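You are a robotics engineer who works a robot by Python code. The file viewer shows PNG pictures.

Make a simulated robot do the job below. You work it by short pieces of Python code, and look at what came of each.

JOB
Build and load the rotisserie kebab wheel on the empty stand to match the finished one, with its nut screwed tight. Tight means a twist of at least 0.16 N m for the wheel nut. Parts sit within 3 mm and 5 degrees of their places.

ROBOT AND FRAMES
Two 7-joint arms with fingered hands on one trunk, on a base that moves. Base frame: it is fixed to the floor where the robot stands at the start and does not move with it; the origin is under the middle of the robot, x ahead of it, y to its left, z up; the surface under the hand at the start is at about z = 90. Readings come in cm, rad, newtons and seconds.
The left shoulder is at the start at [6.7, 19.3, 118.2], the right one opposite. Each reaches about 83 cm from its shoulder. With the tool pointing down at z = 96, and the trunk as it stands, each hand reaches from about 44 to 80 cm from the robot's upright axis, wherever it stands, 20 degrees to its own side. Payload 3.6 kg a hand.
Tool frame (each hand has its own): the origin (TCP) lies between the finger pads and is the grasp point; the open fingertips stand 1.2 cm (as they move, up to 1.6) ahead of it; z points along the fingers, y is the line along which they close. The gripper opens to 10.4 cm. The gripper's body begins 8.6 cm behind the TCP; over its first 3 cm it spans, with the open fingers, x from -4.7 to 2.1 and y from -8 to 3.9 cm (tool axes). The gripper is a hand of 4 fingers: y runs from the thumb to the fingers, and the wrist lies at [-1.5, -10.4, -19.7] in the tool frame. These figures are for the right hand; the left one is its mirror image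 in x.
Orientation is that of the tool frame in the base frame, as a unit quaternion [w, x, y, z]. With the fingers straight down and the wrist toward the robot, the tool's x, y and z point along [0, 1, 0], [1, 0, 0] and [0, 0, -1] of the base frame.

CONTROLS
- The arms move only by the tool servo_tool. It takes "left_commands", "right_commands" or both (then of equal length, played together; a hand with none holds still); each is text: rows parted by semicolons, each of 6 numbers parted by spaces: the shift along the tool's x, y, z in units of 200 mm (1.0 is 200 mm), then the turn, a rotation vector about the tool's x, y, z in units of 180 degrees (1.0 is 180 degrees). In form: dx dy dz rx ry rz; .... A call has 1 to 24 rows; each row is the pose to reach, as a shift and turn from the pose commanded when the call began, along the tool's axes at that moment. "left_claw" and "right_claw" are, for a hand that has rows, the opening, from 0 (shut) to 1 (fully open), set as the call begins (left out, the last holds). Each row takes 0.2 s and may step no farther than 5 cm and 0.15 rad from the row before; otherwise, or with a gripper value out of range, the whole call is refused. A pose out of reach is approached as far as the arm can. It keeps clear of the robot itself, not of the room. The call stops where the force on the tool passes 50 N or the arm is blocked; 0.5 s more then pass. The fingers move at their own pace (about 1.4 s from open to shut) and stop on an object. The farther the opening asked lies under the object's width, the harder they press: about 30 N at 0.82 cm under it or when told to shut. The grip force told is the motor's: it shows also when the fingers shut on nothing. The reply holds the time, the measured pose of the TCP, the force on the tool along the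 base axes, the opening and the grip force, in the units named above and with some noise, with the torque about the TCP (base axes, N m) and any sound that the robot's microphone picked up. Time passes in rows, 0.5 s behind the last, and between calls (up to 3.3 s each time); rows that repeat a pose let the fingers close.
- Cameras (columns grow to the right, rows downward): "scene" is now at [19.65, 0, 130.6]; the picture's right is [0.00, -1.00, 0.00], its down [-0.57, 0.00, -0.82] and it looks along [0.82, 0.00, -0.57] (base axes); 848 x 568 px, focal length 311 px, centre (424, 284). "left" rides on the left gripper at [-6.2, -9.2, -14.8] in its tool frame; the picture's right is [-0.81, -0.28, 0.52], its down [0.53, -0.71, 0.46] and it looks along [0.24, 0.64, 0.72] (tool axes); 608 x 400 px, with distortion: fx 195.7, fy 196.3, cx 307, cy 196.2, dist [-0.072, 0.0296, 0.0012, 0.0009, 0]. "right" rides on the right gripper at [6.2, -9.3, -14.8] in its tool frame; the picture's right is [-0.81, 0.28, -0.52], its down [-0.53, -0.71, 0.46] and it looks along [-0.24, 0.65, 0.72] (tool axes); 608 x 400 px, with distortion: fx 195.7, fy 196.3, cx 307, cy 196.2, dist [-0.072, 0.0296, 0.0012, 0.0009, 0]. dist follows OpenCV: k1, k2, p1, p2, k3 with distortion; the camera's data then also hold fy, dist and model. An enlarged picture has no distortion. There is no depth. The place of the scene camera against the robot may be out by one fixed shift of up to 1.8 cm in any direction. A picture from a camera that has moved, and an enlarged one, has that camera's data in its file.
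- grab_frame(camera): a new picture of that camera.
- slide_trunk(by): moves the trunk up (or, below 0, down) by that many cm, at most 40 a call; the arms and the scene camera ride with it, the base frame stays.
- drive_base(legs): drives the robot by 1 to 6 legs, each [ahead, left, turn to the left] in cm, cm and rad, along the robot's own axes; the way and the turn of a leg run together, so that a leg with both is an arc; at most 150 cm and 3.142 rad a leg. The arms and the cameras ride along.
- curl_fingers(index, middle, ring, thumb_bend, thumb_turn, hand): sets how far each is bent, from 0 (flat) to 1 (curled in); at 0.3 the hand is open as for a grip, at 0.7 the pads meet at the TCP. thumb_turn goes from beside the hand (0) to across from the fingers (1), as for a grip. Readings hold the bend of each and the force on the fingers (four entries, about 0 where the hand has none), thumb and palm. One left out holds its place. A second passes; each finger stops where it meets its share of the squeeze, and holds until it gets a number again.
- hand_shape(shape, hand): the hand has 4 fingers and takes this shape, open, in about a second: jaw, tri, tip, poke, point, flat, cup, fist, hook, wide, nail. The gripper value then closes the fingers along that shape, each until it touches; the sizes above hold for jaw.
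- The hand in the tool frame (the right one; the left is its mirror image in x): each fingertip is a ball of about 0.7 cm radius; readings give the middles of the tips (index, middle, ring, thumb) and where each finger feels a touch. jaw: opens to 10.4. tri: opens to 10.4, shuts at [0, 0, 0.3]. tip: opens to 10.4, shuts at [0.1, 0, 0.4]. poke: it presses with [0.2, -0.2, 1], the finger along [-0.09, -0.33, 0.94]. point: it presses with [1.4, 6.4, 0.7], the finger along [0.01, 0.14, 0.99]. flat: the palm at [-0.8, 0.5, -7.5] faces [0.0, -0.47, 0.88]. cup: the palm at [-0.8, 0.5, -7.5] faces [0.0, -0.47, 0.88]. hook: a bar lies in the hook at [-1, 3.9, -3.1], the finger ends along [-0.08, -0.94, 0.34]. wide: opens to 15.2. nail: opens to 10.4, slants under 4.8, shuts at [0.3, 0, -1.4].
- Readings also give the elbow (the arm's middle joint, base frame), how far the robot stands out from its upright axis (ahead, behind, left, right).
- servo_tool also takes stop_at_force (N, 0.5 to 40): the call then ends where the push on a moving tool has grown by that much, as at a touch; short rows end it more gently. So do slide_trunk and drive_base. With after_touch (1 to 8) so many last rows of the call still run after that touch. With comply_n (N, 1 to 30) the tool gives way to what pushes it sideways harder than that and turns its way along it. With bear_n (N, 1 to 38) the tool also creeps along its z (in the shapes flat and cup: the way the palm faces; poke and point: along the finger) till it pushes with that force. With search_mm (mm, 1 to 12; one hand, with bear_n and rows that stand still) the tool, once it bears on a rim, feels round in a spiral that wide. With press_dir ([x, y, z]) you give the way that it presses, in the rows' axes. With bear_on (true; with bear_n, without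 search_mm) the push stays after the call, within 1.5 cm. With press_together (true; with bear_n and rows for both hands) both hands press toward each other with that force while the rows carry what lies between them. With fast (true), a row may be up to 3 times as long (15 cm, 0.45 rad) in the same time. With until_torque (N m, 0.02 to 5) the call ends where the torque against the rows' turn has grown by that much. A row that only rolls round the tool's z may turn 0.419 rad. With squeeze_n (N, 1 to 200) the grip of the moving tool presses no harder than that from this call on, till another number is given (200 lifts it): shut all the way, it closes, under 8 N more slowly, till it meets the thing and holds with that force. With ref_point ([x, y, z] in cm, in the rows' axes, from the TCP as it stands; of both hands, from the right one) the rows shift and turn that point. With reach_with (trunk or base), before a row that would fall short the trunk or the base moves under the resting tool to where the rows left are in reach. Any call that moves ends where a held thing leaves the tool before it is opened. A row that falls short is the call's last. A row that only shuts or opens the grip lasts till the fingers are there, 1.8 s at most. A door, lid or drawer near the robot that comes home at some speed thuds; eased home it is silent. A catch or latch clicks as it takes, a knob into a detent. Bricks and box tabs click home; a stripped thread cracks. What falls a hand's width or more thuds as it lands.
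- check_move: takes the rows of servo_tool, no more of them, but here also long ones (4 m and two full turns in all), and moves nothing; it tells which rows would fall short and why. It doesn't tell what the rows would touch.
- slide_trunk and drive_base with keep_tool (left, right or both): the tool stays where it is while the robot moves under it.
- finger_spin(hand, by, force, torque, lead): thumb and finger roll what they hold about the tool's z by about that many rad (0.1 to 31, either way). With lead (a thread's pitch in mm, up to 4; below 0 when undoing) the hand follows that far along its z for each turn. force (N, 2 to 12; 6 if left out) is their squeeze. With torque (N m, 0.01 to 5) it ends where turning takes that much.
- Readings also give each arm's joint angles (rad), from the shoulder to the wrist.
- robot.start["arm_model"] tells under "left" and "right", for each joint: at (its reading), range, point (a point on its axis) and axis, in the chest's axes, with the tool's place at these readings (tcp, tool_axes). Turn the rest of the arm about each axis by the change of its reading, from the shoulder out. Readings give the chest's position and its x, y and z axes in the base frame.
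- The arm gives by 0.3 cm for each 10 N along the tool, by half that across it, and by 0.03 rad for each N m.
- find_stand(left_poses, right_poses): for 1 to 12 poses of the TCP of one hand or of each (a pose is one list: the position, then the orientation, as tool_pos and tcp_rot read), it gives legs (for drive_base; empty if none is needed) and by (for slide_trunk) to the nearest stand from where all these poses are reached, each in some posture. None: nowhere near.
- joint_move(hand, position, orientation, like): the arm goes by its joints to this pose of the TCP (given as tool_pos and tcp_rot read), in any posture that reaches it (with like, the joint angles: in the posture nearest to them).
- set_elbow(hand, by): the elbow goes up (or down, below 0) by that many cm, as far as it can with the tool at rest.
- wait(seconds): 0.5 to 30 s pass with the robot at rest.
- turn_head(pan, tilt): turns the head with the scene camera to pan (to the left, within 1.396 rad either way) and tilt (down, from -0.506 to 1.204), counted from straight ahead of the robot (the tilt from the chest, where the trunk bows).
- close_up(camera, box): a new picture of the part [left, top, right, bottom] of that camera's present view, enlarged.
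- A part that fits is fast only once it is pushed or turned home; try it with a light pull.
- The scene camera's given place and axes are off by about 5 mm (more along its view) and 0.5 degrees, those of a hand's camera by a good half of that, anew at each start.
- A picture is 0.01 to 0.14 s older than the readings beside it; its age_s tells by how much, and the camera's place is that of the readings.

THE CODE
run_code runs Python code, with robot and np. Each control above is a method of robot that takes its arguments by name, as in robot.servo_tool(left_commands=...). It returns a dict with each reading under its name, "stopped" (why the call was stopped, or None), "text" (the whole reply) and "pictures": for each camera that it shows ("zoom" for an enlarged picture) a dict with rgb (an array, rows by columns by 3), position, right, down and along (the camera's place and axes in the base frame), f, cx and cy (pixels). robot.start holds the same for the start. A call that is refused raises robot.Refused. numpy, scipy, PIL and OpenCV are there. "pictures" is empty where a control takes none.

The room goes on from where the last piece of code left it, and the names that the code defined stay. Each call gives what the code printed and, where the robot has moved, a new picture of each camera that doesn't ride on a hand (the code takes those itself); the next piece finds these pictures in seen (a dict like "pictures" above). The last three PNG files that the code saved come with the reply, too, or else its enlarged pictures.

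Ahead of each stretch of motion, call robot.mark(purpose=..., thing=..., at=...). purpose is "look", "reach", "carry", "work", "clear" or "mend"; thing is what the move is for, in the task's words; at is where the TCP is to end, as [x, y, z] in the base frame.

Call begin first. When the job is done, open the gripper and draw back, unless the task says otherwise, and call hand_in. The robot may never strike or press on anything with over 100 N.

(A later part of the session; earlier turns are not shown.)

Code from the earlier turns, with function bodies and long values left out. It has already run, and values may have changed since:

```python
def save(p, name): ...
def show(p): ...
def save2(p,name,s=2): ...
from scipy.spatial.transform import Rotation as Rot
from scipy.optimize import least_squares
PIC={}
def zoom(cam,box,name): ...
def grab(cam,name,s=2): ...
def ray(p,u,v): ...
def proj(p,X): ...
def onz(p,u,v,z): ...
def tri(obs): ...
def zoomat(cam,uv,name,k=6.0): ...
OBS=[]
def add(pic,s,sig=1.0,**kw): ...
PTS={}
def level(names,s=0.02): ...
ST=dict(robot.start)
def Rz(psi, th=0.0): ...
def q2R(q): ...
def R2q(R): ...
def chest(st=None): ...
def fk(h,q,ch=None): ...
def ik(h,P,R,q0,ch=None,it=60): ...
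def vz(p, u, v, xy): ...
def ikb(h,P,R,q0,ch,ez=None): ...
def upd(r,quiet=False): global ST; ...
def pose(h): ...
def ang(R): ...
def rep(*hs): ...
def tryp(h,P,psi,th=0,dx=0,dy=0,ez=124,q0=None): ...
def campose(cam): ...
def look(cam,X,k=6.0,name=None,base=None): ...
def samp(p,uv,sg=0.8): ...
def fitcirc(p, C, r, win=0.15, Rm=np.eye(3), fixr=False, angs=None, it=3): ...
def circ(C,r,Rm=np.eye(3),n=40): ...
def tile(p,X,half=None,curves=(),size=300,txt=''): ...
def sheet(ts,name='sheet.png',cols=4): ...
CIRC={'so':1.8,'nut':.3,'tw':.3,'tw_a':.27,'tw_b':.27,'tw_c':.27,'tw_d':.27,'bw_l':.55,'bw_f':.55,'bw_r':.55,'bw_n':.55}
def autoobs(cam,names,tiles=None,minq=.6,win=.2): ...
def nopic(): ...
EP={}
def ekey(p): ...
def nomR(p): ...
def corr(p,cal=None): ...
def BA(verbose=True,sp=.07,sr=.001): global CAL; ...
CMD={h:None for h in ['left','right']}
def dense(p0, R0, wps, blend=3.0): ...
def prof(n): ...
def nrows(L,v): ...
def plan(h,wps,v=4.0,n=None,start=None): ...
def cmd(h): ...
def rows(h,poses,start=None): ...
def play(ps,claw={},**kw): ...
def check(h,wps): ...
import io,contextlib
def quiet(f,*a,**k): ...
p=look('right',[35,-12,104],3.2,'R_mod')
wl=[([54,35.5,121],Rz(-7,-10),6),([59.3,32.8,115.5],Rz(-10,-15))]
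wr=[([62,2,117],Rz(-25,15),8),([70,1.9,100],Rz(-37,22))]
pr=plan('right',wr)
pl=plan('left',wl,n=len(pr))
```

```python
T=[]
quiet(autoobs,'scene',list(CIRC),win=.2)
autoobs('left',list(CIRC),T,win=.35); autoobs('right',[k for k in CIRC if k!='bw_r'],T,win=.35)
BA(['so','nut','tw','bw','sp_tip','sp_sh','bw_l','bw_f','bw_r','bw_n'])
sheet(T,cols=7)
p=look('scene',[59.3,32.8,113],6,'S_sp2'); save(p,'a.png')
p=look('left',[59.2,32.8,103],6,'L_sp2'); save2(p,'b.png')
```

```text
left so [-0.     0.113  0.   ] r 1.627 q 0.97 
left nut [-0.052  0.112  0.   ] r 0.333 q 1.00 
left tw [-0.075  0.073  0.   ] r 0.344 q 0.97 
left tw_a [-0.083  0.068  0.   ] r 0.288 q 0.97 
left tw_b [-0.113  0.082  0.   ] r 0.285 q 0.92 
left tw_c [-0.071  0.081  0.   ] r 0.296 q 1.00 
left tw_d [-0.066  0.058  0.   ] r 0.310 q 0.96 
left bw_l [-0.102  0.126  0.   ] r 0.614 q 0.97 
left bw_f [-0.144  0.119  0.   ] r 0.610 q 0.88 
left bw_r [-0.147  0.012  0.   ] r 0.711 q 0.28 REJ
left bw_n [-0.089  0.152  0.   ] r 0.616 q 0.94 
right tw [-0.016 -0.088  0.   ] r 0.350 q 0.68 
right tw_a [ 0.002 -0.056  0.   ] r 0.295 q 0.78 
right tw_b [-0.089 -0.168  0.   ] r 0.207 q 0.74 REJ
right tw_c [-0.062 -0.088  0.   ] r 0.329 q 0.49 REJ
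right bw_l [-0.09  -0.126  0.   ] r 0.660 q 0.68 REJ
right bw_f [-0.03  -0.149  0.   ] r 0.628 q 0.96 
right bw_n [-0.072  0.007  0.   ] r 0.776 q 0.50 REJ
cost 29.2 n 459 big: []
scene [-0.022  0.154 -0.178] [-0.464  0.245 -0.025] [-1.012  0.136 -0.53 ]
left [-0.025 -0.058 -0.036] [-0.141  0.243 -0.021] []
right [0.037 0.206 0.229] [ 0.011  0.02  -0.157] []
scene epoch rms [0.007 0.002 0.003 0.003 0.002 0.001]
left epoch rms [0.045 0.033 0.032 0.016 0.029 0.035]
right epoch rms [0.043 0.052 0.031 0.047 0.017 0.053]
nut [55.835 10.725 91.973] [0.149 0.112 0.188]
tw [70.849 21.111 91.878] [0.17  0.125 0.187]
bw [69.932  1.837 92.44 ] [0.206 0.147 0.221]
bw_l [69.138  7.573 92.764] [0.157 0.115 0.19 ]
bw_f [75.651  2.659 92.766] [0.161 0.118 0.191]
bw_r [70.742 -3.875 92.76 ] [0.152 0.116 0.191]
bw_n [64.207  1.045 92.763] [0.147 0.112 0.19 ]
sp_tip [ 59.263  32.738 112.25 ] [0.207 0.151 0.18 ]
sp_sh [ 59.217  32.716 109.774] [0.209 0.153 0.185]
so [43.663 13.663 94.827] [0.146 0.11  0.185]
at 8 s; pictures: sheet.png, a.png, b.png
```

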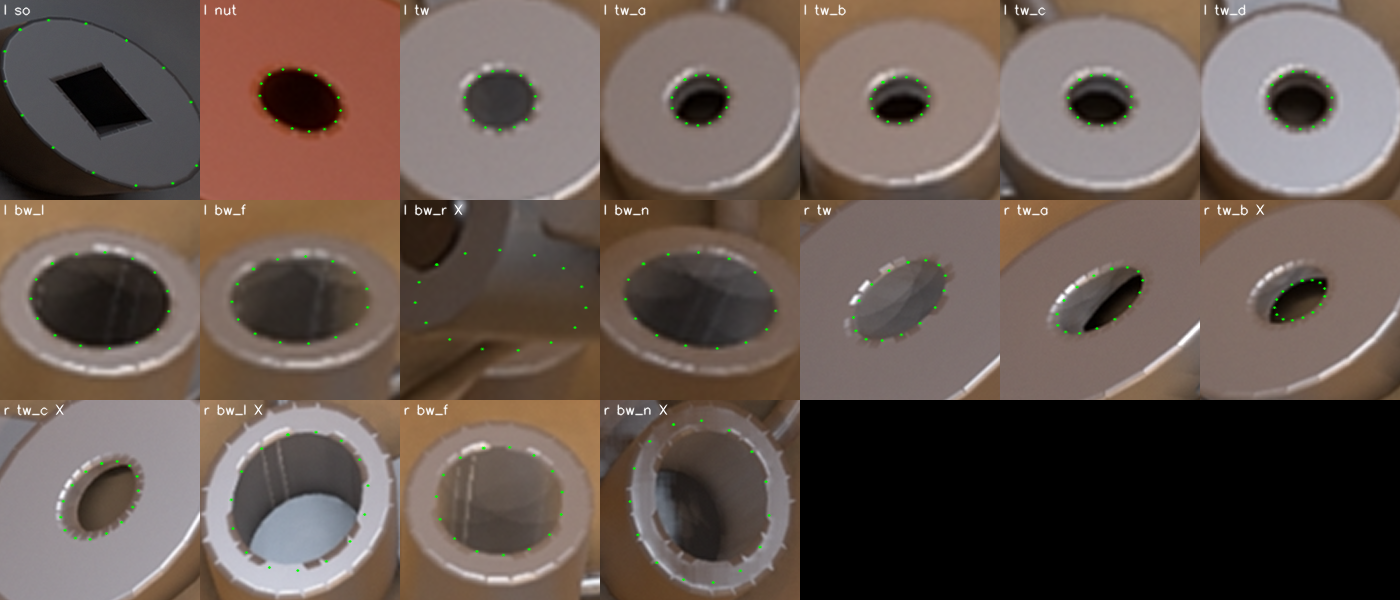

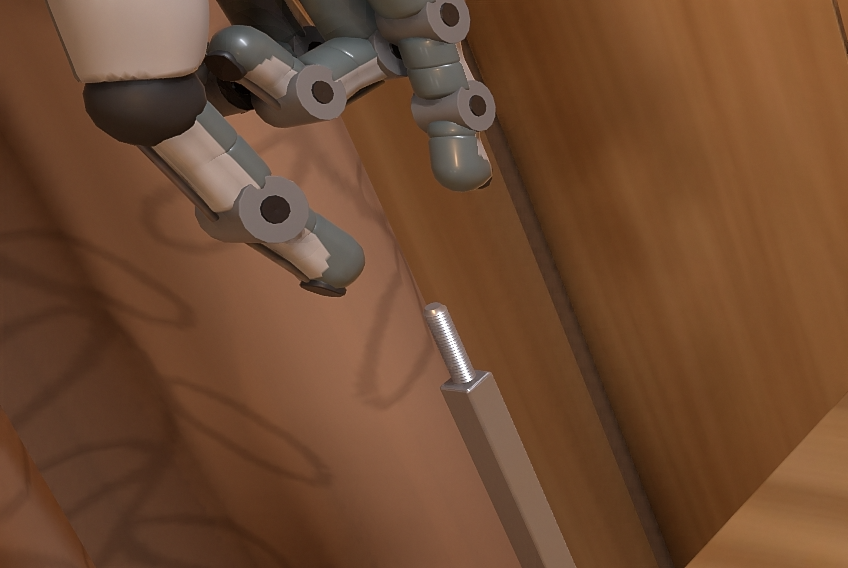

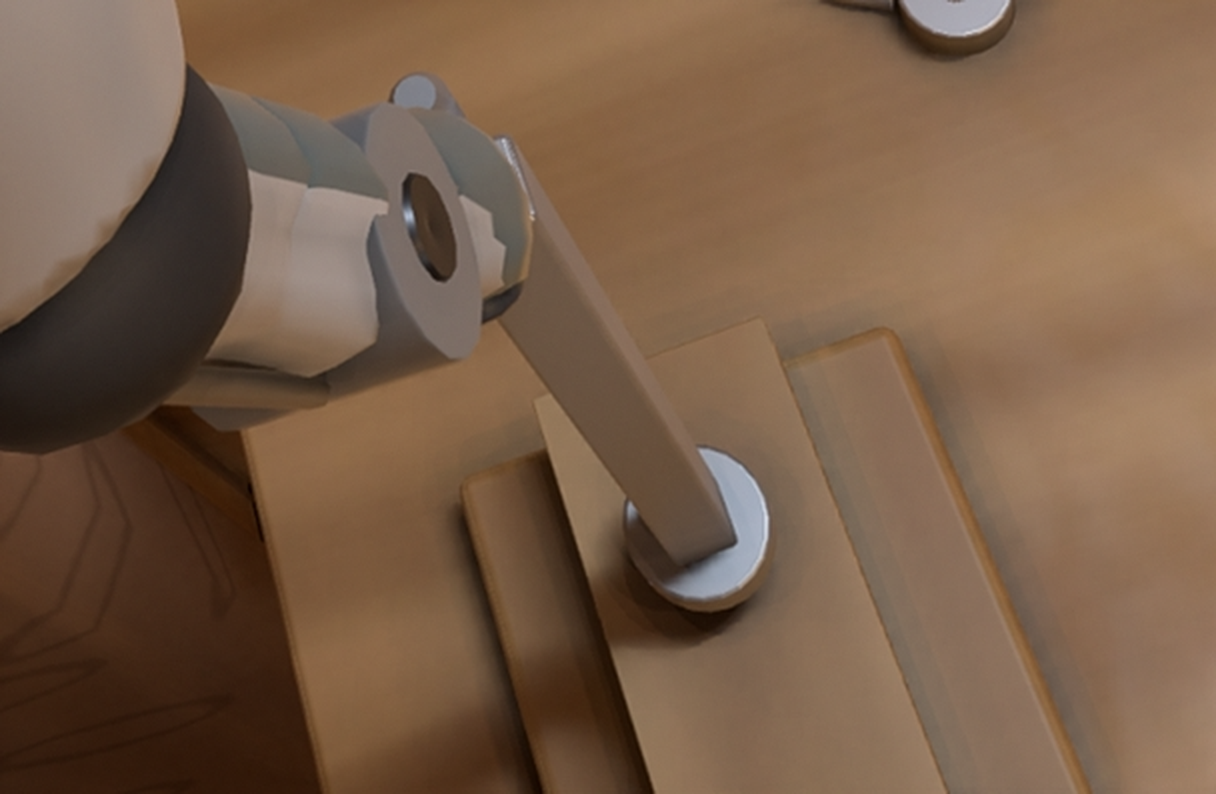

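```python
add('S_sp2',1,.8,sp_tip=(434.5,307.5),sp_sh=(466.5,380.5)); add('L_sp2',2,.8,sp_tip=(413,92.5))
PTS['sp_c']=np.array([58.93,32.52,95.75])
for pn in ['L_sp2','S_spin','R_rack']:
    C,r,q=fitcirc(PIC[pn],PTS['sp_c'],1.1,.15); print(pn,C,r,q)
    if pn=='L_sp2': add(pn,1,1,sp_c=tuple(proj(corr(pn),C)[0]))
add('S_spin',1,1.2,sp_c=(501.5,470)); add('R_rack',2,1.2,sp_c=(762,588))
BA(['sp_tip','sp_sh','sp_c','sk4'])
def sq(C,w,yaw,Rm=np.eye(3),n=5):
    c=[np.array(C)+Rm@np.array([np.cos(a),np.sin(a),0])*w/np.sqrt(2) for a in np.radians(yaw+45+90*np.arange(5))]
    return np.vstack([np.linspace(c[i],c[i+1],n,endpoint=False) for i in range(4)])
def tips(h):
    p,R=pose(h); return p+np.array(ST[h+'_fingertips'])@R.T
def ball(p,C,r=.7):
    d=C-corr(p)['position']; d/=np.linalg.norm(d); a=np.cross(d,[0,0,1]); a/=np.linalg.norm(a); return circ(C,r,np.stack([a,np.cross(d,a),d],1),20)
tp=tips('left'); S=PIC['S_sp2']; Lp=PIC['L_sp2']
for uv in [(441,388),(467,391),(492,373)]: print(onz(corr(S),*uv,PTS['sp_sh'][2]))
for uv in [(674,566),(737,544)]: print(onz(corr(Lp),uv[0]/2,uv[1]/2,PTS['sp_c'][2]))
sheet([tile(S,tp[[0,3]],3.5,[ball(S,t) for t in tp],400),tile(S,PTS['sp_sh'],1.2,[sq(PTS['sp_sh'],1,-12)],400),tile(Lp,PTS['sp_c'],1.5,[sq(PTS['sp_c'],1,-12),circ(PTS['sp_c'],1.1)],400)])
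```

```text
L_sp2 [58.994 32.617 95.75 ] 1.0766127817400615 0.3611111111111111
S_spin [58.974 32.549 95.75 ] 1.065450377290433 0.6527777777777778
R_rack [58.912 32.509 95.75 ] 1.102595653184644 0.4166666666666667
cost 31.0 n 471 big: []
scene [-0.018  0.154 -0.18 ] [-0.46   0.231 -0.007] [-1.024  0.113 -0.529]
left [-0.041 -0.025 -0.005] [-0.099  0.264 -0.023] []
right [0.051 0.208 0.222] [ 0.01   0.01  -0.143] []
scene epoch rms [0.007 0.001 0.005 0.003 0.002 0.002]
left epoch rms [0.046 0.035 0.03  0.018 0.027 0.039]
right epoch rms [0.042 0.053 0.031 0.049 0.016 0.052]
sp_tip [ 59.353  32.796 112.245] [0.166 0.122 0.169]
sk4 [ 53.946  33.945 107.223] [0.185 0.139 0.179]
sp_sh [ 59.29   32.77  109.759] [0.196 0.142 0.181]
sp_c [59.027 32.605 95.687] [0.171 0.13  0.189]
[ 58.956  33.327 109.759]
[ 58.816  32.524 109.759]
[ 59.664  32.241 109.759]
[58.895 33.396 95.687]
[58.678 32.443 95.687]
at 8 s; pictures: sheet.png
```

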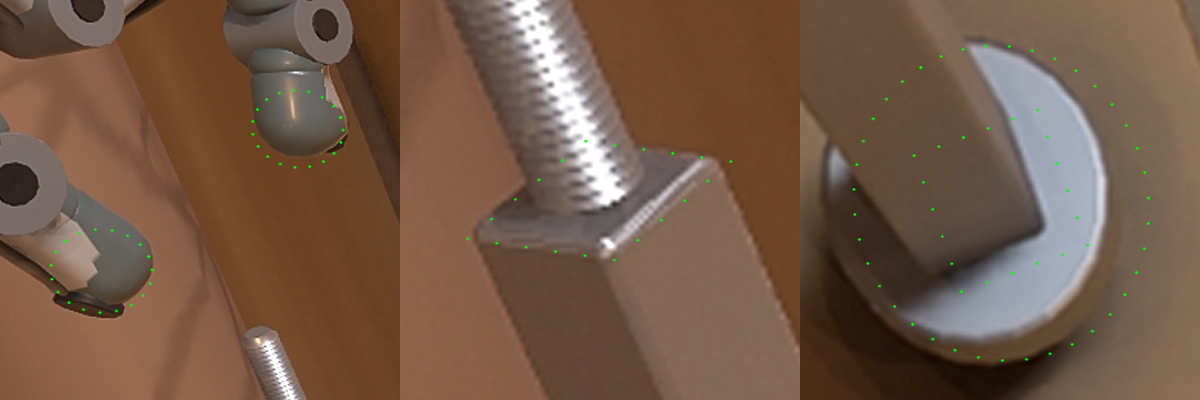

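```python
add('L_sp2',2,1,sp_c=(696,522)); BA(['sp_tip','sp_sh','sp_c','so'])
RES={'left':[],'right':[]}
def note_res(h):
    if CMD[h] is not None: RES[h].append(pose(h)[0]-CMD[h][0])
def rebias(h,last=4):
    # fold the mean free-air reading error into my copy of the commanded pose
    if RES[h] and CMD[h] is not None:
        b=np.mean(RES[h][-last:],0); CMD[h]=(CMD[h][0]+b,CMD[h][1]); RES[h]=[x-b for x in RES[h]]; print('bias',h,b)
note_res('left'); note_res('right'); RES['left'].append(np.zeros(3)); rebias('left')
PIN=np.array([0,0,.37])
def at(P,R,off=PIN): return (np.array(P,float)-R@off,R)
sp=(PTS['sp_sh']+PTS['sp_c'])/2; R=Rz(-13,-15); G=at([sp[0],sp[1],106.5],R)
robot.mark(purpose='reach',thing='spindle',at=G[0].tolist())
play({'left':plan('left',[(G[0]+[0,0,6],R),G],v=2.5)},claw={'left':.28}); note_res('left')
p=look('scene',[59.3,32.8,108],6); save(p,'a.png')
```

```text
cost 30.8 n 471 big: []
scene [-0.019  0.155 -0.179] [-0.457  0.236 -0.004] [-1.023  0.12  -0.534]
left [-0.041 -0.029 -0.011] [-0.103  0.257 -0.02 ] []
right [0.047 0.209 0.225] [ 0.013  0.011 -0.138] []
scene epoch rms [0.007 0.001 0.005 0.003 0.002 0.002]
left epoch rms [0.046 0.035 0.03  0.019 0.027 0.039]
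right epoch rms [0.043 0.053 0.031 0.048 0.015 0.051]
sp_tip [ 59.357  32.798 112.242] [0.166 0.122 0.169]
sp_sh [ 59.293  32.772 109.758] [0.196 0.142 0.181]
so [43.675 13.67  94.802] [0.145 0.11  0.184]
sp_c [59.297 32.796 95.465] [0.172 0.131 0.19 ]
bias left [ 0.095  0.04  -0.025]
l at [ 59.29  32.74 106.83] err [-0.026 -0.137 -0.027] rot err [0.2 0.2 0.2] F [-0.3, 0.8, 0.5] w 3.02 g 0.1 el [ 24.  45. 136.] q [-0.86  2.11  0.68  1.45  2.29 -0.55 -0.17]
["left joints allow a turn about the tool's z of: [0.698, -2.094]"]
at 10 s; pictures: scene, a.png
```

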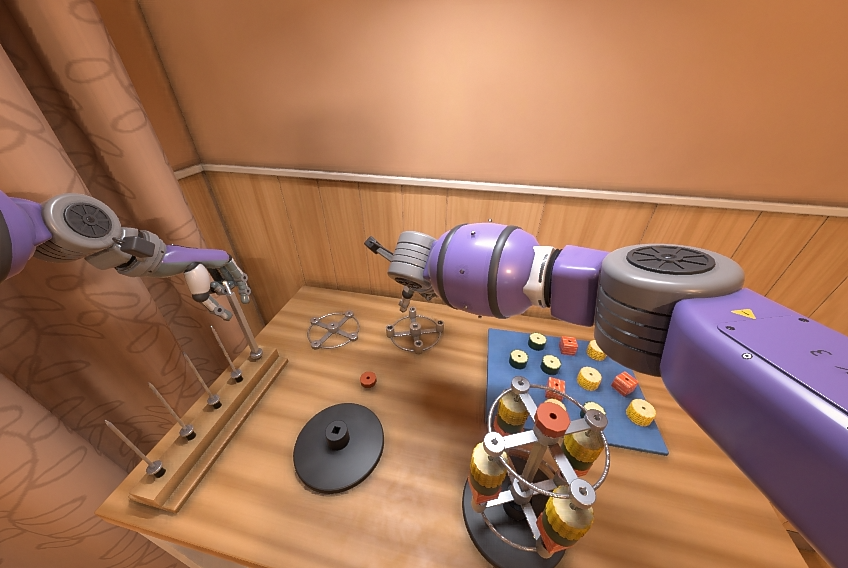

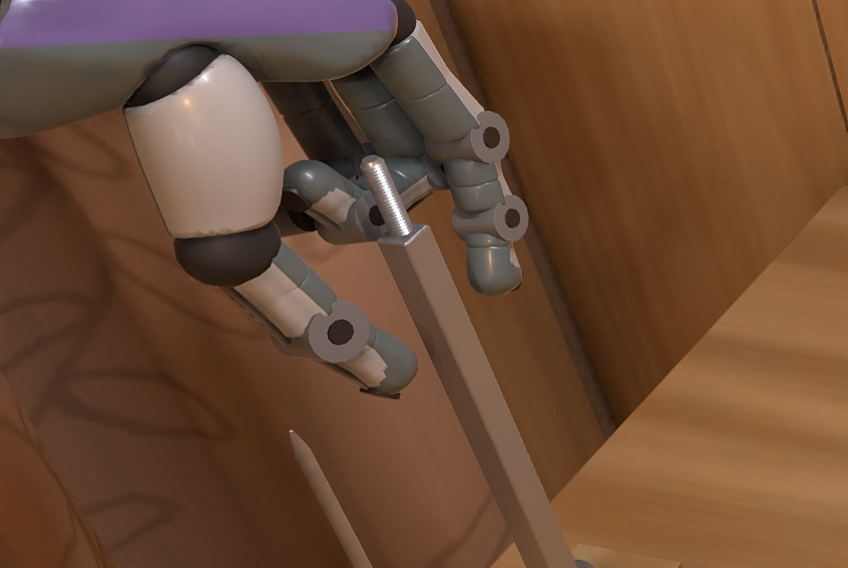

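```python
def grip(h,c=0.0,**kw):
    r=play({h:[cmd(h)]},claw={h:c},**kw); print('tips',np.array(ST[h+'_fingertips']).tolist(),'ff',ST[h+'_finger forces']); return r
grip('left',0.0)
p0,R=cmd('left')
robot.mark(purpose='carry',thing='spindle',at=[43.7,13.7,111.5])
play({'left':plan('left',[(p0+[0,0,5.5],R)],v=1.8)}); note_res('left')
p=look('scene',[59.3,32.8,107],3.6,'S_sp3'); save(p,'a.png')
```

```text
l at [ 59.27  32.76 106.8 ] err [-0.046 -0.117 -0.057] rot err [0.2 0.2 0.2] F [-0.5, -0.1, -0.8] w 0.66 g 29.3 el [ 24.  45. 136.] q [-0.86  2.11  0.68  1.45  2.29 -0.55 -0.17]
["left joints allow a turn about the tool's z of: [0.698, -2.094]"]
tips [[-0.13, 1.11, 0.33], [0.91, -0.33, -5.21], [2.53, -0.73, -6.1], [0.04, -0.78, 0.2]] ff [27.4, 0.0, 0.0, 0.0, 27.5, 0.0]
l at [ 59.27  32.84 112.26] err [-0.046 -0.037 -0.097] rot err [0.2 0.2 0.2] F [0.1, 0.0, -1.3] w 0.65 g 30.0 el [ 23.  45. 138.] q [-0.72  2.11  0.67  1.45  2.27 -0.66 -0.11]
["left joints allow a turn about the tool's z of: [0.873, -2.094]"]
at 13 s; pictures: scene, a.png
```

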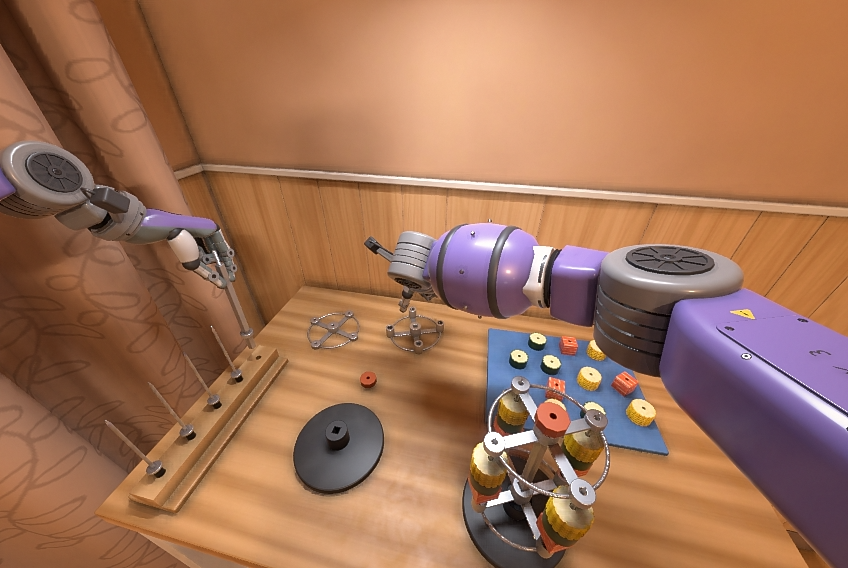

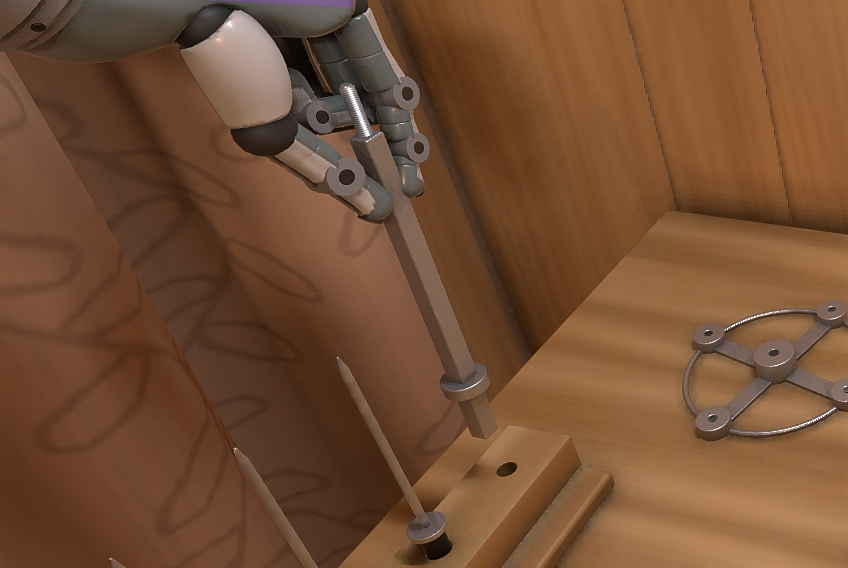

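```python
S=PIC['S_sp3']; cn=np.array([59.3,32.78])+.707*np.array([np.cos(np.radians(-13-135)),np.sin(np.radians(-13-135))])
print('stub corner',vz(S,483,439,cn),'tip',vz(S,346.5,88,[59.3,32.78]),'collar',vz(S,464,378,[59.3,32.78]))
zb=vz(S,483,439,cn)[2]; p0,R=cmd('left'); so=PTS['so']
tgt=np.array([so[0]+p0[0]-59.3,so[1]+p0[1]-32.79,p0[2]-zb+so[2]+0.9]); print(tgt)
robot.mark(purpose='carry',thing='spindle',at=tgt.tolist())
play({'left':plan('left',[(tgt+[0.5,.6,1.8],R,2),(tgt,R)],v=3.5)}); note_res('left')
p=look('scene',so+[0,0,2],6,'S_sp4'); save(p,'a.png')
p=look('left',so+[0,0,2],6,'L_sp4'); save2(p,'b.png')
```

```text
stub corner [58.463 32.707 97.183] tip [ 59.494  32.526 117.814] collar [ 59.234  32.865 100.881]
[ 43.691  13.757 110.876]
l at [ 43.7   13.61 110.88] err [ 0.009 -0.147  0.004] rot err [-0.2  0.1 -0.1] F [0.7, 0.1, -2.2] w 0.65 g 29.8 el [ 21.  43. 145.] q [-0.38  2.25  0.43  2.38  1.05 -0.49  1.52]
["left joints allow a turn about the tool's z of: [6.283, -1.92]"]
at 16 s; pictures: scene, a.png, b.png
```

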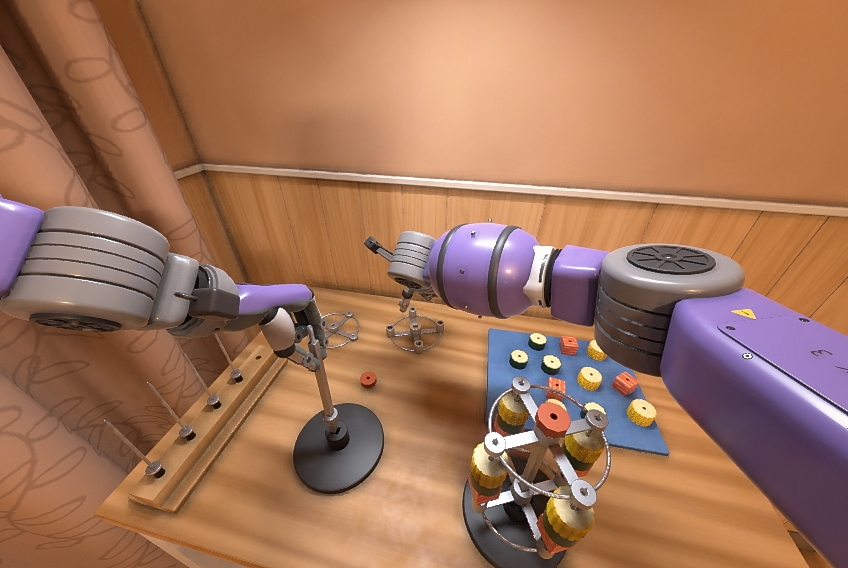

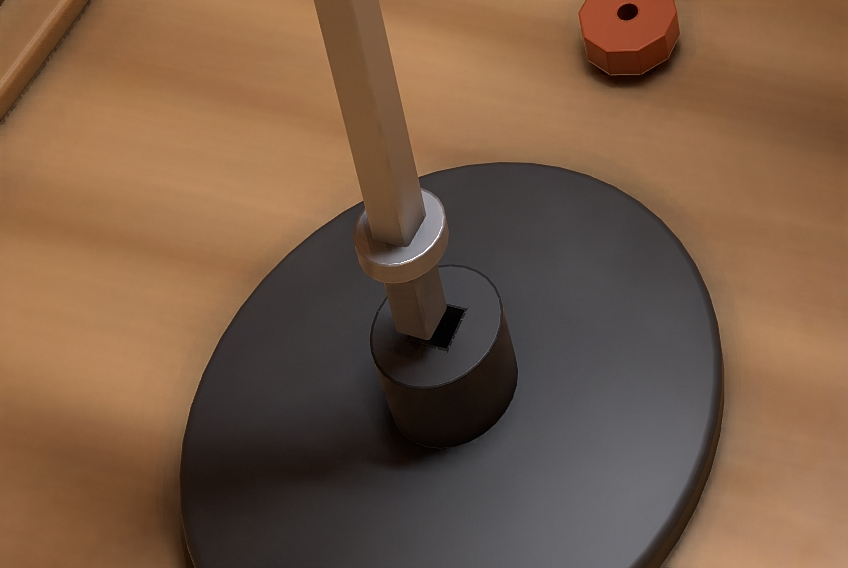

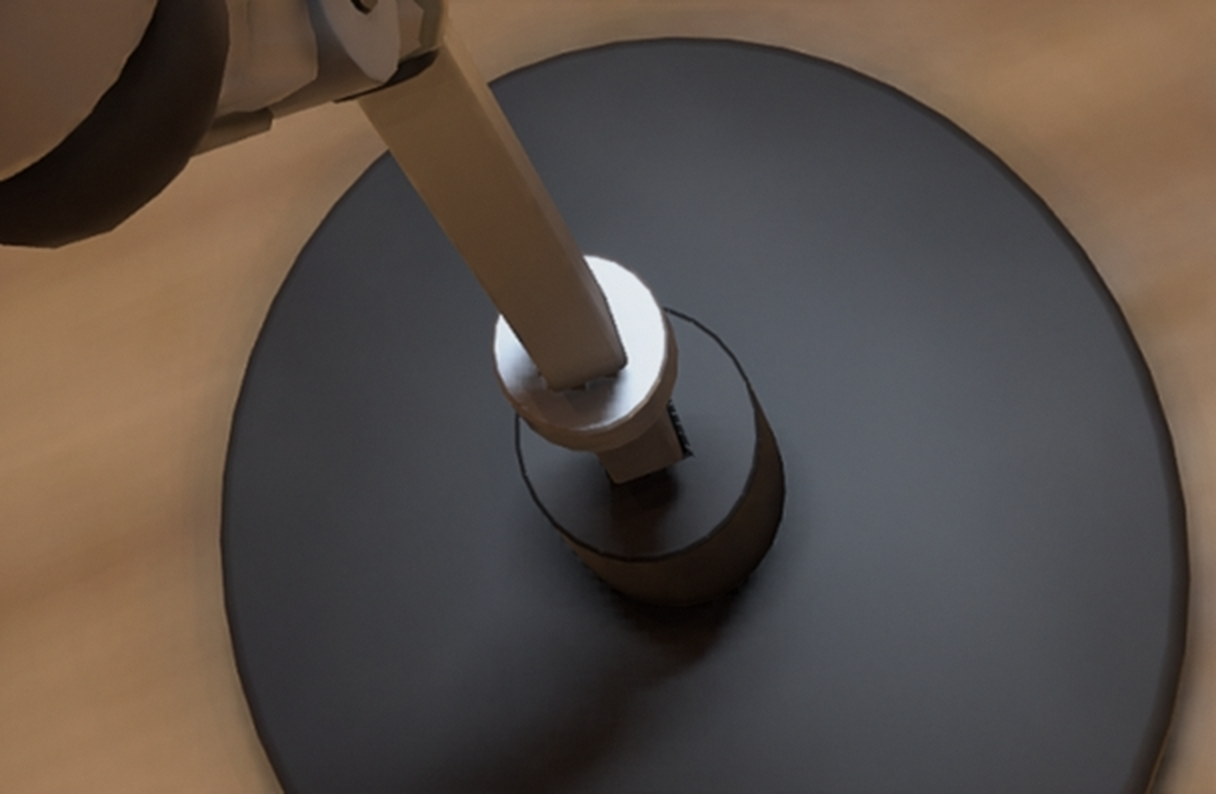

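```python
def anchor(p,name='so',r=None,win=.2,angs=None,X=None):
    X=PTS[name] if X is None else X
    C,rr,q=fitcirc(p,X,r or CIRC[name],win,fixr=True,angs=angs); k=ekey(p); e=EP.get(k,np.zeros(6)).copy()
    d=X-corr(p)['position']; d/=np.linalg.norm(d); s=X-C; s-=d*np.dot(s,d); e[:3]+=s; EP[k]=e; print('anchor',p['cam'],s,'q %.2f'%q); return q
S=PIC['S_sp4']; Lp=PIC['L_sp4']; anchor(S); anchor(Lp)
St=look('scene',[43.7,13.7,114],6,'S_sp5')
def fitpts(model,x0,obs,prior=None):
    def f(x):
        M=model(x); r=[(proj(corr(p),M[k])[0]-np.array(uv))/s for p,k,uv,s in obs]
        if prior is not None: r.append((x-x0)/prior)
        return np.concatenate(r)
    s=least_squares(f,x0,loss='soft_l1',f_scale=2); sd=np.sqrt(np.diag(np.linalg.inv(s.jac.T@s.jac))); print('fit',s.x,'sd',sd,'res',np.round(s.fun,1)); return s.x
def spm(x):
    Rm=Rot.from_rotvec(np.radians([x[3],x[4],0])).as_matrix()@Rot.from_euler('z',x[5],degrees=True).as_matrix(); o=x[:3]; w=x[7]/2; M={'Rm':Rm}
    for n,z in [('b',0),('c',x[6]),('s',x[6]+14.33)]:
        M[n+'nl']=o+Rm@[-w,w,z]; M[n+'nr']=o+Rm@[-w,-w,z]; M[n+'fr']=o+Rm@[w,-w,z]; M[n]=o+Rm@[0,0,z]
    M['tip']=o+Rm@[0,0,x[6]+16.8]; return M
ob=[(S,'bnl',(397,331),1),(S,'bnr',(429,340),1),(S,'cnl',(373,238),1.5),(S,'cnr',(407,247),1),(S,'cfr',(425,215),1.5),(Lp,'bnl',(615/2,484/2),1),(Lp,'bnr',(686/2,459/2),1),(Lp,'cnl',(552/2,390/2),1),(Lp,'cnr',(627/2,365/2),1)]
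x=fitpts(spm,np.array([43.7,13.7,95.7,0,0,-13,3.3,1.0]),ob,np.array([1,1,1,3,3,10,1,.05])); M=spm(x)
sc=[PTS[k] for k in ['so_nn','so_np','so_pp','so_pn']]; print(np.mean(sc,0),PTS['so'],[np.degrees(np.arctan2(*(sc[(i+1)%4]-sc[i])[1::-1]))%90-90 for i in range(4)])
cv=[sq(M[n],x[7],0,M['Rm']) for n in 'bcs']+[circ(PTS['so'],1.625),np.array(sc),M['tip'][None]]
sheet([tile(S,M['b']+[0,0,1],2.4,cv,450),tile(Lp,M['b']+[0,0,1],2.2,cv,450),tile(St,M['s']+[0,0,1],2.2,cv,450)])
```

```text
anchor scene [-0.009  0.007 -0.003] q 0.64
anchor left [0.045 0.108 0.013] q 0.78
fit [ 43.191  13.724  95.987   0.266   3.066 -16.327   3.805   0.93 ] sd [0.037 0.023 0.074 0.366 0.753 1.327 0.095 0.019] res [ 0.8 -1.3  1.5 -0.6  0.4 -0.9  0.7 -0.7  1.6 -0.7  0.6  1.4 -1.3  2.4  0.1  1.8 -0.4  1.4 -0.5  0.   0.3  0.1  1.  -0.3  0.5 -1.4]
[43.686 13.66  94.819] [43.675 13.67  94.802] [np.float64(-12.948487222597436), np.float64(-13.31134912517787), np.float64(-12.777890524343704), np.float64(-13.24157181787578)]
at 16 s; pictures: sheet.png
```

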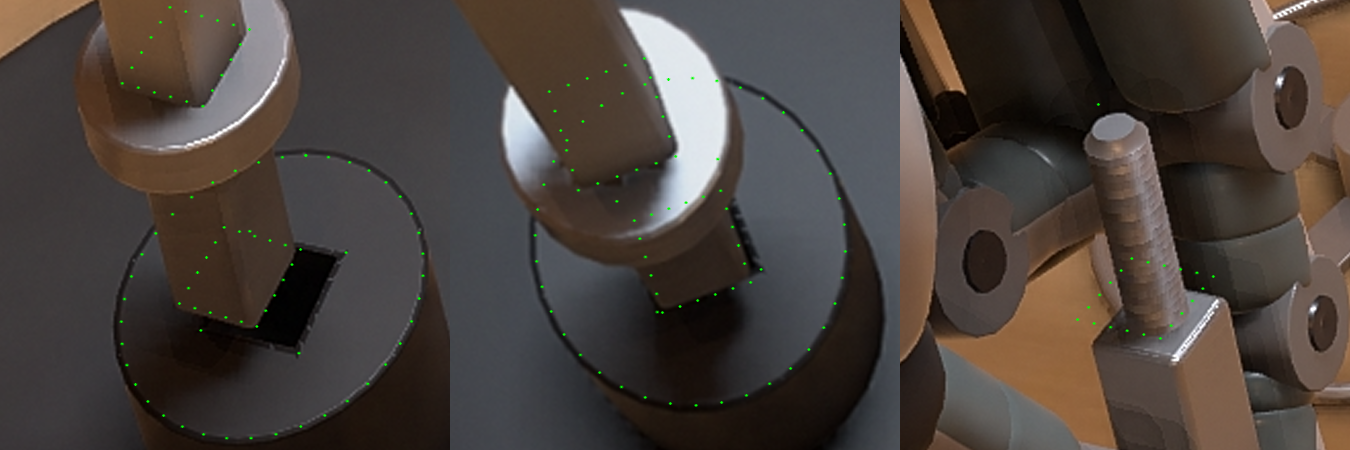

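```python
def seg(A,B,n=12,t0=.05,t1=.95):
    t=np.linspace(t0,t1,n)[:,None]; return np.c_[A+(B-A)*t,np.tile(B-A,(n,1))]
def arc(C,r,Rm,angs):
    a=np.radians(np.asarray(angs,float)); return np.c_[C+r*(np.outer(np.cos(a),Rm[:,0])+np.outer(np.sin(a),Rm[:,1])),np.outer(-np.sin(a),Rm[:,0])+np.outer(np.cos(a),Rm[:,1])]
def sil(A,B,r,q,n=10,t0=.05,t1=.95):
    ax=(B-A)/np.linalg.norm(B-A); v=q['position']-A; v=v-ax*np.dot(v,ax); D=np.linalg.norm(v); v/=D; s=np.cross(ax,v); c=r/D
    return np.vstack([seg(A+r*(c*v+k*np.sqrt(1-c*c)*s),B+r*(c*v+k*np.sqrt(1-c*c)*s),n,t0,t1) for k in(1,-1)])
def edgefit(model,x0,pics,prior,wins=(8,5,3,2),extra=None,gmin=3,xp=None,verbose=True):
    x=np.array(x0,float); xp=np.array(x0 if xp is None else xp,float); qs=[corr(p) for p in pics]; prior=np.array(prior,float)
    for w in wins:
        D=[]
        for p,q in zip(pics,qs):
            E=model(x,q); uv=proj(q,E[:,:3]); t=proj(q,E[:,:3]+1e-3*E[:,3:])-uv; t/=np.linalg.norm(t,axis=1)[:,None]; nn=np.c_[-t[:,1],t[:,0]]
            ww=w*(1 if p['cam']=='scene' else .8); s=np.arange(-ww-.5,ww+.51,.25)
            I=sum(samp(p,uv[:,None]+nn[:,None]*s[None,:,None]+k*t[:,None]) for k in(-1.5,0,1.5))/3
            g=np.nan_to_num(np.linalg.norm(np.gradient(I,axis=1),axis=2))*4; pk=np.zeros_like(g); pk[:,1:-1]=g[:,1:-1]*((g[:,1:-1]>=g[:,:-2])&(g[:,1:-1]>=g[:,2:]))
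            j=(np.sqrt(pk)*np.exp(-.5*(s/ww)**2)).argmax(1); ok=pk[np.arange(len(j)),j]>gmin
            D.append((ok,uv+nn*s[j][:,None],nn))
        def f(x):
            r=[((proj(q,model(x,q)[:,:3])-T)*nn).sum(1)[ok]/1.0 for q,(ok,T,nn) in zip(qs,D)]
            return np.concatenate(r+[(x-xp)/prior]+([np.ravel(extra(x))] if extra else []))
        s=least_squares(f,x,loss='soft_l1' if w>4 else 'cauchy',f_scale=1.0 if w>3 else .7,x_scale='jac'); x=s.x
    sd=np.sqrt(np.diag(np.linalg.pinv(s.jac.T@s.jac))); k=0; inf=[]
    for ok,_,_ in D: inf.append('%d/%d'%((abs(s.fun[k:k+ok.sum()])<1).sum(),len(ok))); k+=ok.sum()
    if verbose: print('edgefit',x,'sd',sd,'inl',inf)
    return x
def spe(x,q):
    M=spm(x); Rm=M['Rm']; o=x[:3]; w=x[7]/2; P=lambda a,b,z:o+Rm@[a*w,b*w,z]; c=x[6]
    if q['cam']=='scene':
        E=[seg(P(-1,1,c+.5),P(-1,1,c+9),14),seg(P(1,-1,c+1),P(1,-1,c+9),14),seg(P(-1,1,0),P(-1,1,1.8),6),seg(P(1,-1,0.3),P(1,-1,1.3),5),seg(P(-1,1,0),P(-1,-1,0),6),seg(P(-1,-1,0),P(1,-1,0),6),seg(P(-1,1,c+12.8),P(-1,1,c+14.3),5),seg(P(-1,-1,c),P(1,-1,c),5),seg(P(-1,1,c),P(-1,-1,c),5)]
        E.append(sil(o+Rm@[0,0,c+14.7],o+Rm@[0,0,c+16.3],.29,q,5))
    else:
        E=[seg(P(-1,1,c+.5),P(-1,1,c+8),14),seg(P(1,-1,c+1),P(1,-1,c+8),14),seg(P(-1,1,0),P(-1,-1,0),8),seg(P(-1,1,0),P(-1,1,1),4),seg(P(-1,-1,c),P(1,-1,c),5)]
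    E.append(arc(o+Rm@[0,0,c],x[8],Rm,np.arange(-70,-20,8))); E.append(arc(o+Rm@[0,0,c-x[9]],x[8],Rm,np.arange(150,260,10)))
    return np.vstack(E)
pin=pose('left')[0]+pose('left')[1]@np.array(ST['left_fingertips'])[[0,3]].mean(0); print('pinch',pin)
x0=np.array([43.2,13.72,95.9,.4,2.4,-14,3.6,.96,1.1,.6])
xs=edgefit(spe,x0,[S,St,Lp],[.5,.5,.5,2,2,6,.4,.04,.05,.1]); M=spm(xs); print('axis at pinch',xs[:3]+M['Rm'][:,2]*(pin[2]-xs[2]))
sheet([tile(p,X,hh,[spe(xs,corr(p))[:,:3]],450) for p,X,hh in [(S,M['b']+[0,0,2],2.6),(Lp,M['b']+[0,0,3],2.4),(St,M['s']+[0,0,0],2.6)]])
```

```text
pinch [ 43.864  13.39  110.669]
edgefit [ 43.155  13.762  95.975   0.747   2.902 -16.376   3.823   0.928   1.076   0.664] sd [0.031 0.016 0.055 0.115 0.247 1.12  0.039 0.005 0.011 0.035] inl ['73/94', '27/94', '38/63']
axis at pinch [ 43.899  13.57  110.649]
at 16 s; pictures: sheet.png
```

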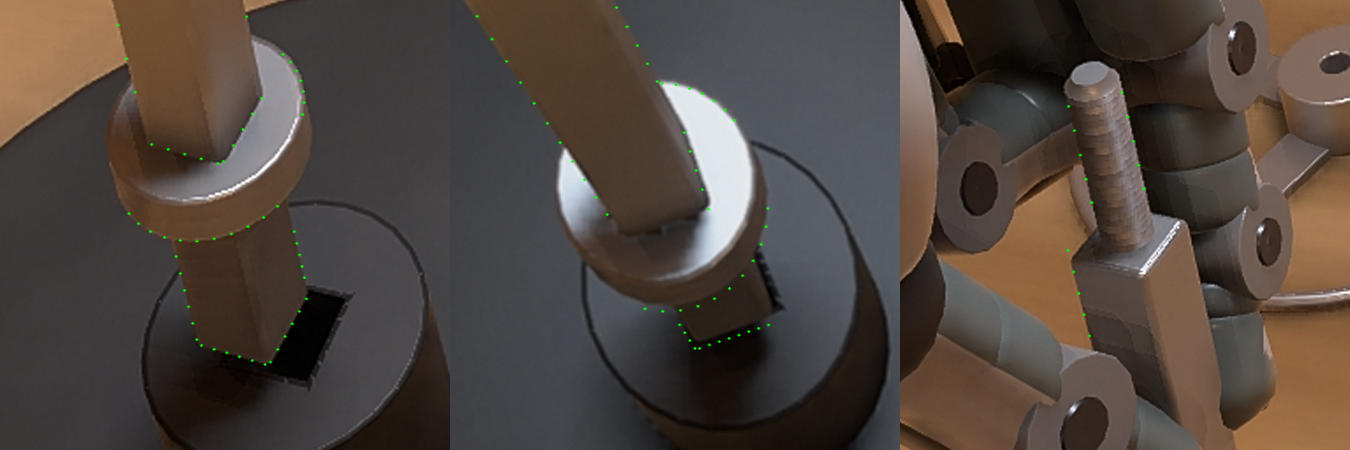

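```python
ex=lambda x:[(x[2]+x[6]-99.6)/.02]
xs=edgefit(spe,xs,[S,St,Lp],[.5,.5,.5,2,2,6,.4,.04,.05,.1],extra=ex); M=spm(xs); print('axis at pinch',xs[:3]+M['Rm'][:,2]*(pin[2]-xs[2]))
def carry_to(h,P,Rm,P2,Rm2):
    # tool pose that takes a held thing from (P,Rm) to (P2,Rm2)
    p0,R0=cmd(h); D=Rm2@Rm.T; return (np.array(P2,float)+D@(p0-P),D@R0)
def Yaw(d): return Rot.from_euler('z',d,degrees=True).as_matrix()
so=PTS['so'].copy(); YAW=-13.1
G=carry_to('left',xs[:3],M['Rm'],so+[0,0,.35],Yaw(YAW)); print(G[0],ang(G[1]))
play({'left':plan('left',[G],v=.8)}); note_res('left')
S=look('scene',so+[0,0,2],6); St=look('scene',[43.7,13.7,113],6); Lp=look('left',so+[0,0,2],6); anchor(S); anchor(Lp)
x0=np.r_[so+[0,0,.35],0,0,YAW,xs[6:]]
xs2=edgefit(spe,x0,[S,St,Lp],[.3,.3,.08,1,1,4,.02,.01,.01,.02],wins=(5,3,2)); M=spm(xs2); print('foot-socket',xs2[:3]-so)
sheet([tile(p,X,hh,[spe(xs2,corr(p))[:,:3]],450) for p,X,hh in [(S,M['b']+[0,0,1],2.0),(Lp,M['b']+[0,0,2],1.8),(St,M['s']+[0,0,0],2.6)]])
```

```text
edgefit [ 43.156  13.763  95.972   0.751   2.902 -16.394   3.824   0.928   1.076   0.663] sd [0.03  0.015 0.054 0.111 0.241 1.068 0.039 0.005 0.011 0.033] inl ['73/94', '27/94', '38/63']
axis at pinch [ 43.9    13.571 110.649]
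[ 43.444  13.846 110.062] [ -9.704 -15.075  -2.98 ]
l at [ 43.44  13.8  110.14] err [-0.004 -0.046  0.078] rot err [-0.2  0.1 -0.2] F [0.4, 0.5, -1.2] w 0.65 g 30.0 el [ 21.  45. 142.] q [-0.46  2.16  0.49  2.44  0.85 -0.62  1.67]
["left joints allow a turn about the tool's z of: [6.283, -1.92]"]
anchor scene [-0.011  0.002 -0.006] q 0.58
anchor left [ 0.06  -0.034  0.02 ] q 0.60
edgefit [ 43.731  13.583  94.928  -0.396  -0.141 -13.592   3.865   0.93    1.065   0.667] sd [0.022 0.011 0.048 0.085 0.16  0.801 0.038 0.004 0.009 0.02 ] inl ['75/94', '30/94', '60/63']
foot-socket [ 0.056 -0.087  0.126]
at 17 s; pictures: scene, sheet.png
```

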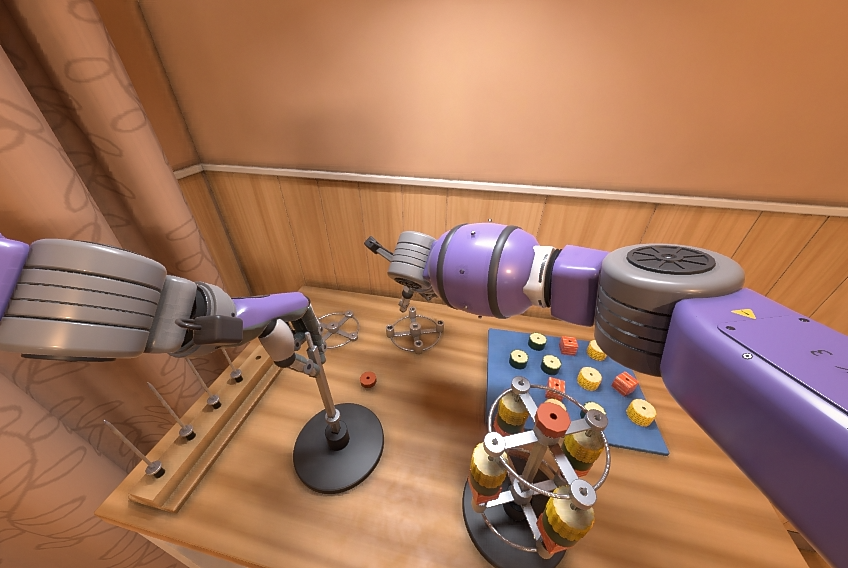

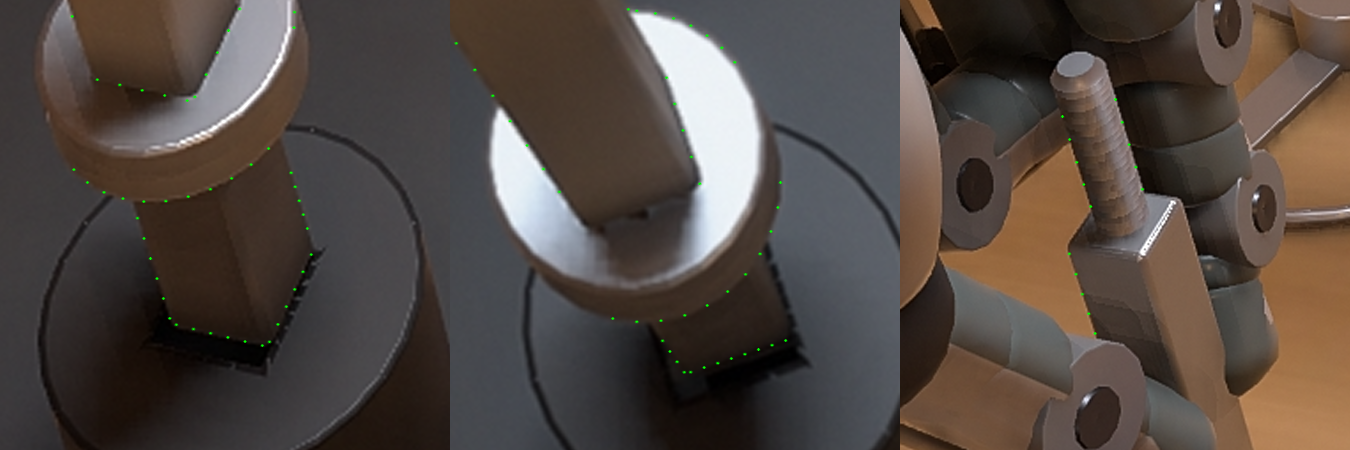

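```python
def edgefit(model,x0,pics,prior,wins=(8,5,3,2),extra=None,gmin=3,xp=None,verbose=True):
    x=np.array(x0,float); xp=np.array(x0 if xp is None else xp,float); qs=[corr(p) for p in pics]; prior=np.array(prior,float)
    for w in wins:
        D=[]
        for p,q in zip(pics,qs):
            E=model(x,q); uv=proj(q,E[:,:3]); t=proj(q,E[:,:3]+1e-3*E[:,3:])-uv; t/=np.linalg.norm(t,axis=1)[:,None]; nn=np.c_[-t[:,1],t[:,0]]
            ww=w*(1 if p['cam']=='scene' else .8); s=np.arange(-ww-.5,ww+.51,.25)
            I=sum(samp(p,uv[:,None]+nn[:,None]*s[None,:,None]+k*t[:,None]) for k in(-1.5,0,1.5))/3
            g=np.nan_to_num(np.linalg.norm(np.gradient(I,axis=1),axis=2))*4; pk=np.zeros_like(g); pk[:,1:-1]=g[:,1:-1]*((g[:,1:-1]>=g[:,:-2])&(g[:,1:-1]>=g[:,2:]))
            j=(np.sqrt(pk)*np.exp(-.5*(s/ww)**2)).argmax(1); ok=pk[np.arange(len(j)),j]>gmin
            D.append((ok,uv+nn*s[j][:,None],nn))
        c=max(.7,w/4)
        def f(x):
            r=np.concatenate([((proj(q,model(x,q)[:,:3])-T)*nn).sum(1)[ok] for q,(ok,T,nn) in zip(qs,D)])
            r=np.sign(r)*c*np.sqrt(np.log1p((r/c)**2))/1.5
            return np.concatenate([r,(x-xp)/prior]+([np.ravel(extra(x))] if extra else []))
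        s=least_squares(f,x,x_scale='jac',max_nfev=25); x=s.x
    sd=np.sqrt(np.diag(np.linalg.pinv(s.jac.T@s.jac))); k=0; inf=[]
    for ok,_,_ in D: inf.append('%d/%d'%((abs(s.fun[k:k+ok.sum()])<.5).sum(),len(ok))); k+=ok.sum()
    if verbose: print('edgefit',x,'sd',sd,'inl',inf)
    edgefit.inl=inf; edgefit.sd=sd
    return x
G=carry_to('left',xs2[:3],M['Rm'],so+[0,0,.1],Yaw(YAW)); z0=G[0][2]-.1; print('tool z with foot at the mouth',z0)
robot.mark(purpose='work',thing='spindle',at=(G[0]-[0,0,3.3]).tolist())
ps=[G]+[(G[0]-[0,0,d],G[1]) for d in [.15,.4,.8,1.2,1.6,2.0,2.4,2.8,3.1]]
play({'left':ps},stop_at_force=6); print(ST['left_moment'],ST['left_fingertips'])
S=look('scene',so+[0,0,2],6); save(S,'a.png')
```

```text
tool z with foot at the mouth 109.93761958273447
STOPPED: stopped in row 10 (left hand): the force on the tool changed by as much as was asked; the commanded pose now lies on the row's line, as far along as the tool got
l at [ 43.38  13.61 107.2 ] err [-0.044 -0.217  0.262] rot err [ 0.1  0.1 -0.2] F [-0.3, -0.2, 0.4] w 0.66 g 29.6 el [ 22.  45. 140.] q [-0.61  2.15  0.54  2.43  0.69 -0.66  1.76]
["left joints allow a turn about the tool's z of: [6.283, -1.745]", "stopped in row 10 (left hand): the force on the tool changed by as much as was asked; the commanded pose now lies on the row's line, as far along as the tool got"]
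[0.03, 0.04, 0.02] [[-0.08, 1.06, 0.28], [0.83, -0.18, -5.81], [2.54, -0.55, -6.5], [-0.15, -0.64, 0.22]]
at 20 s; pictures: scene, a.png
```

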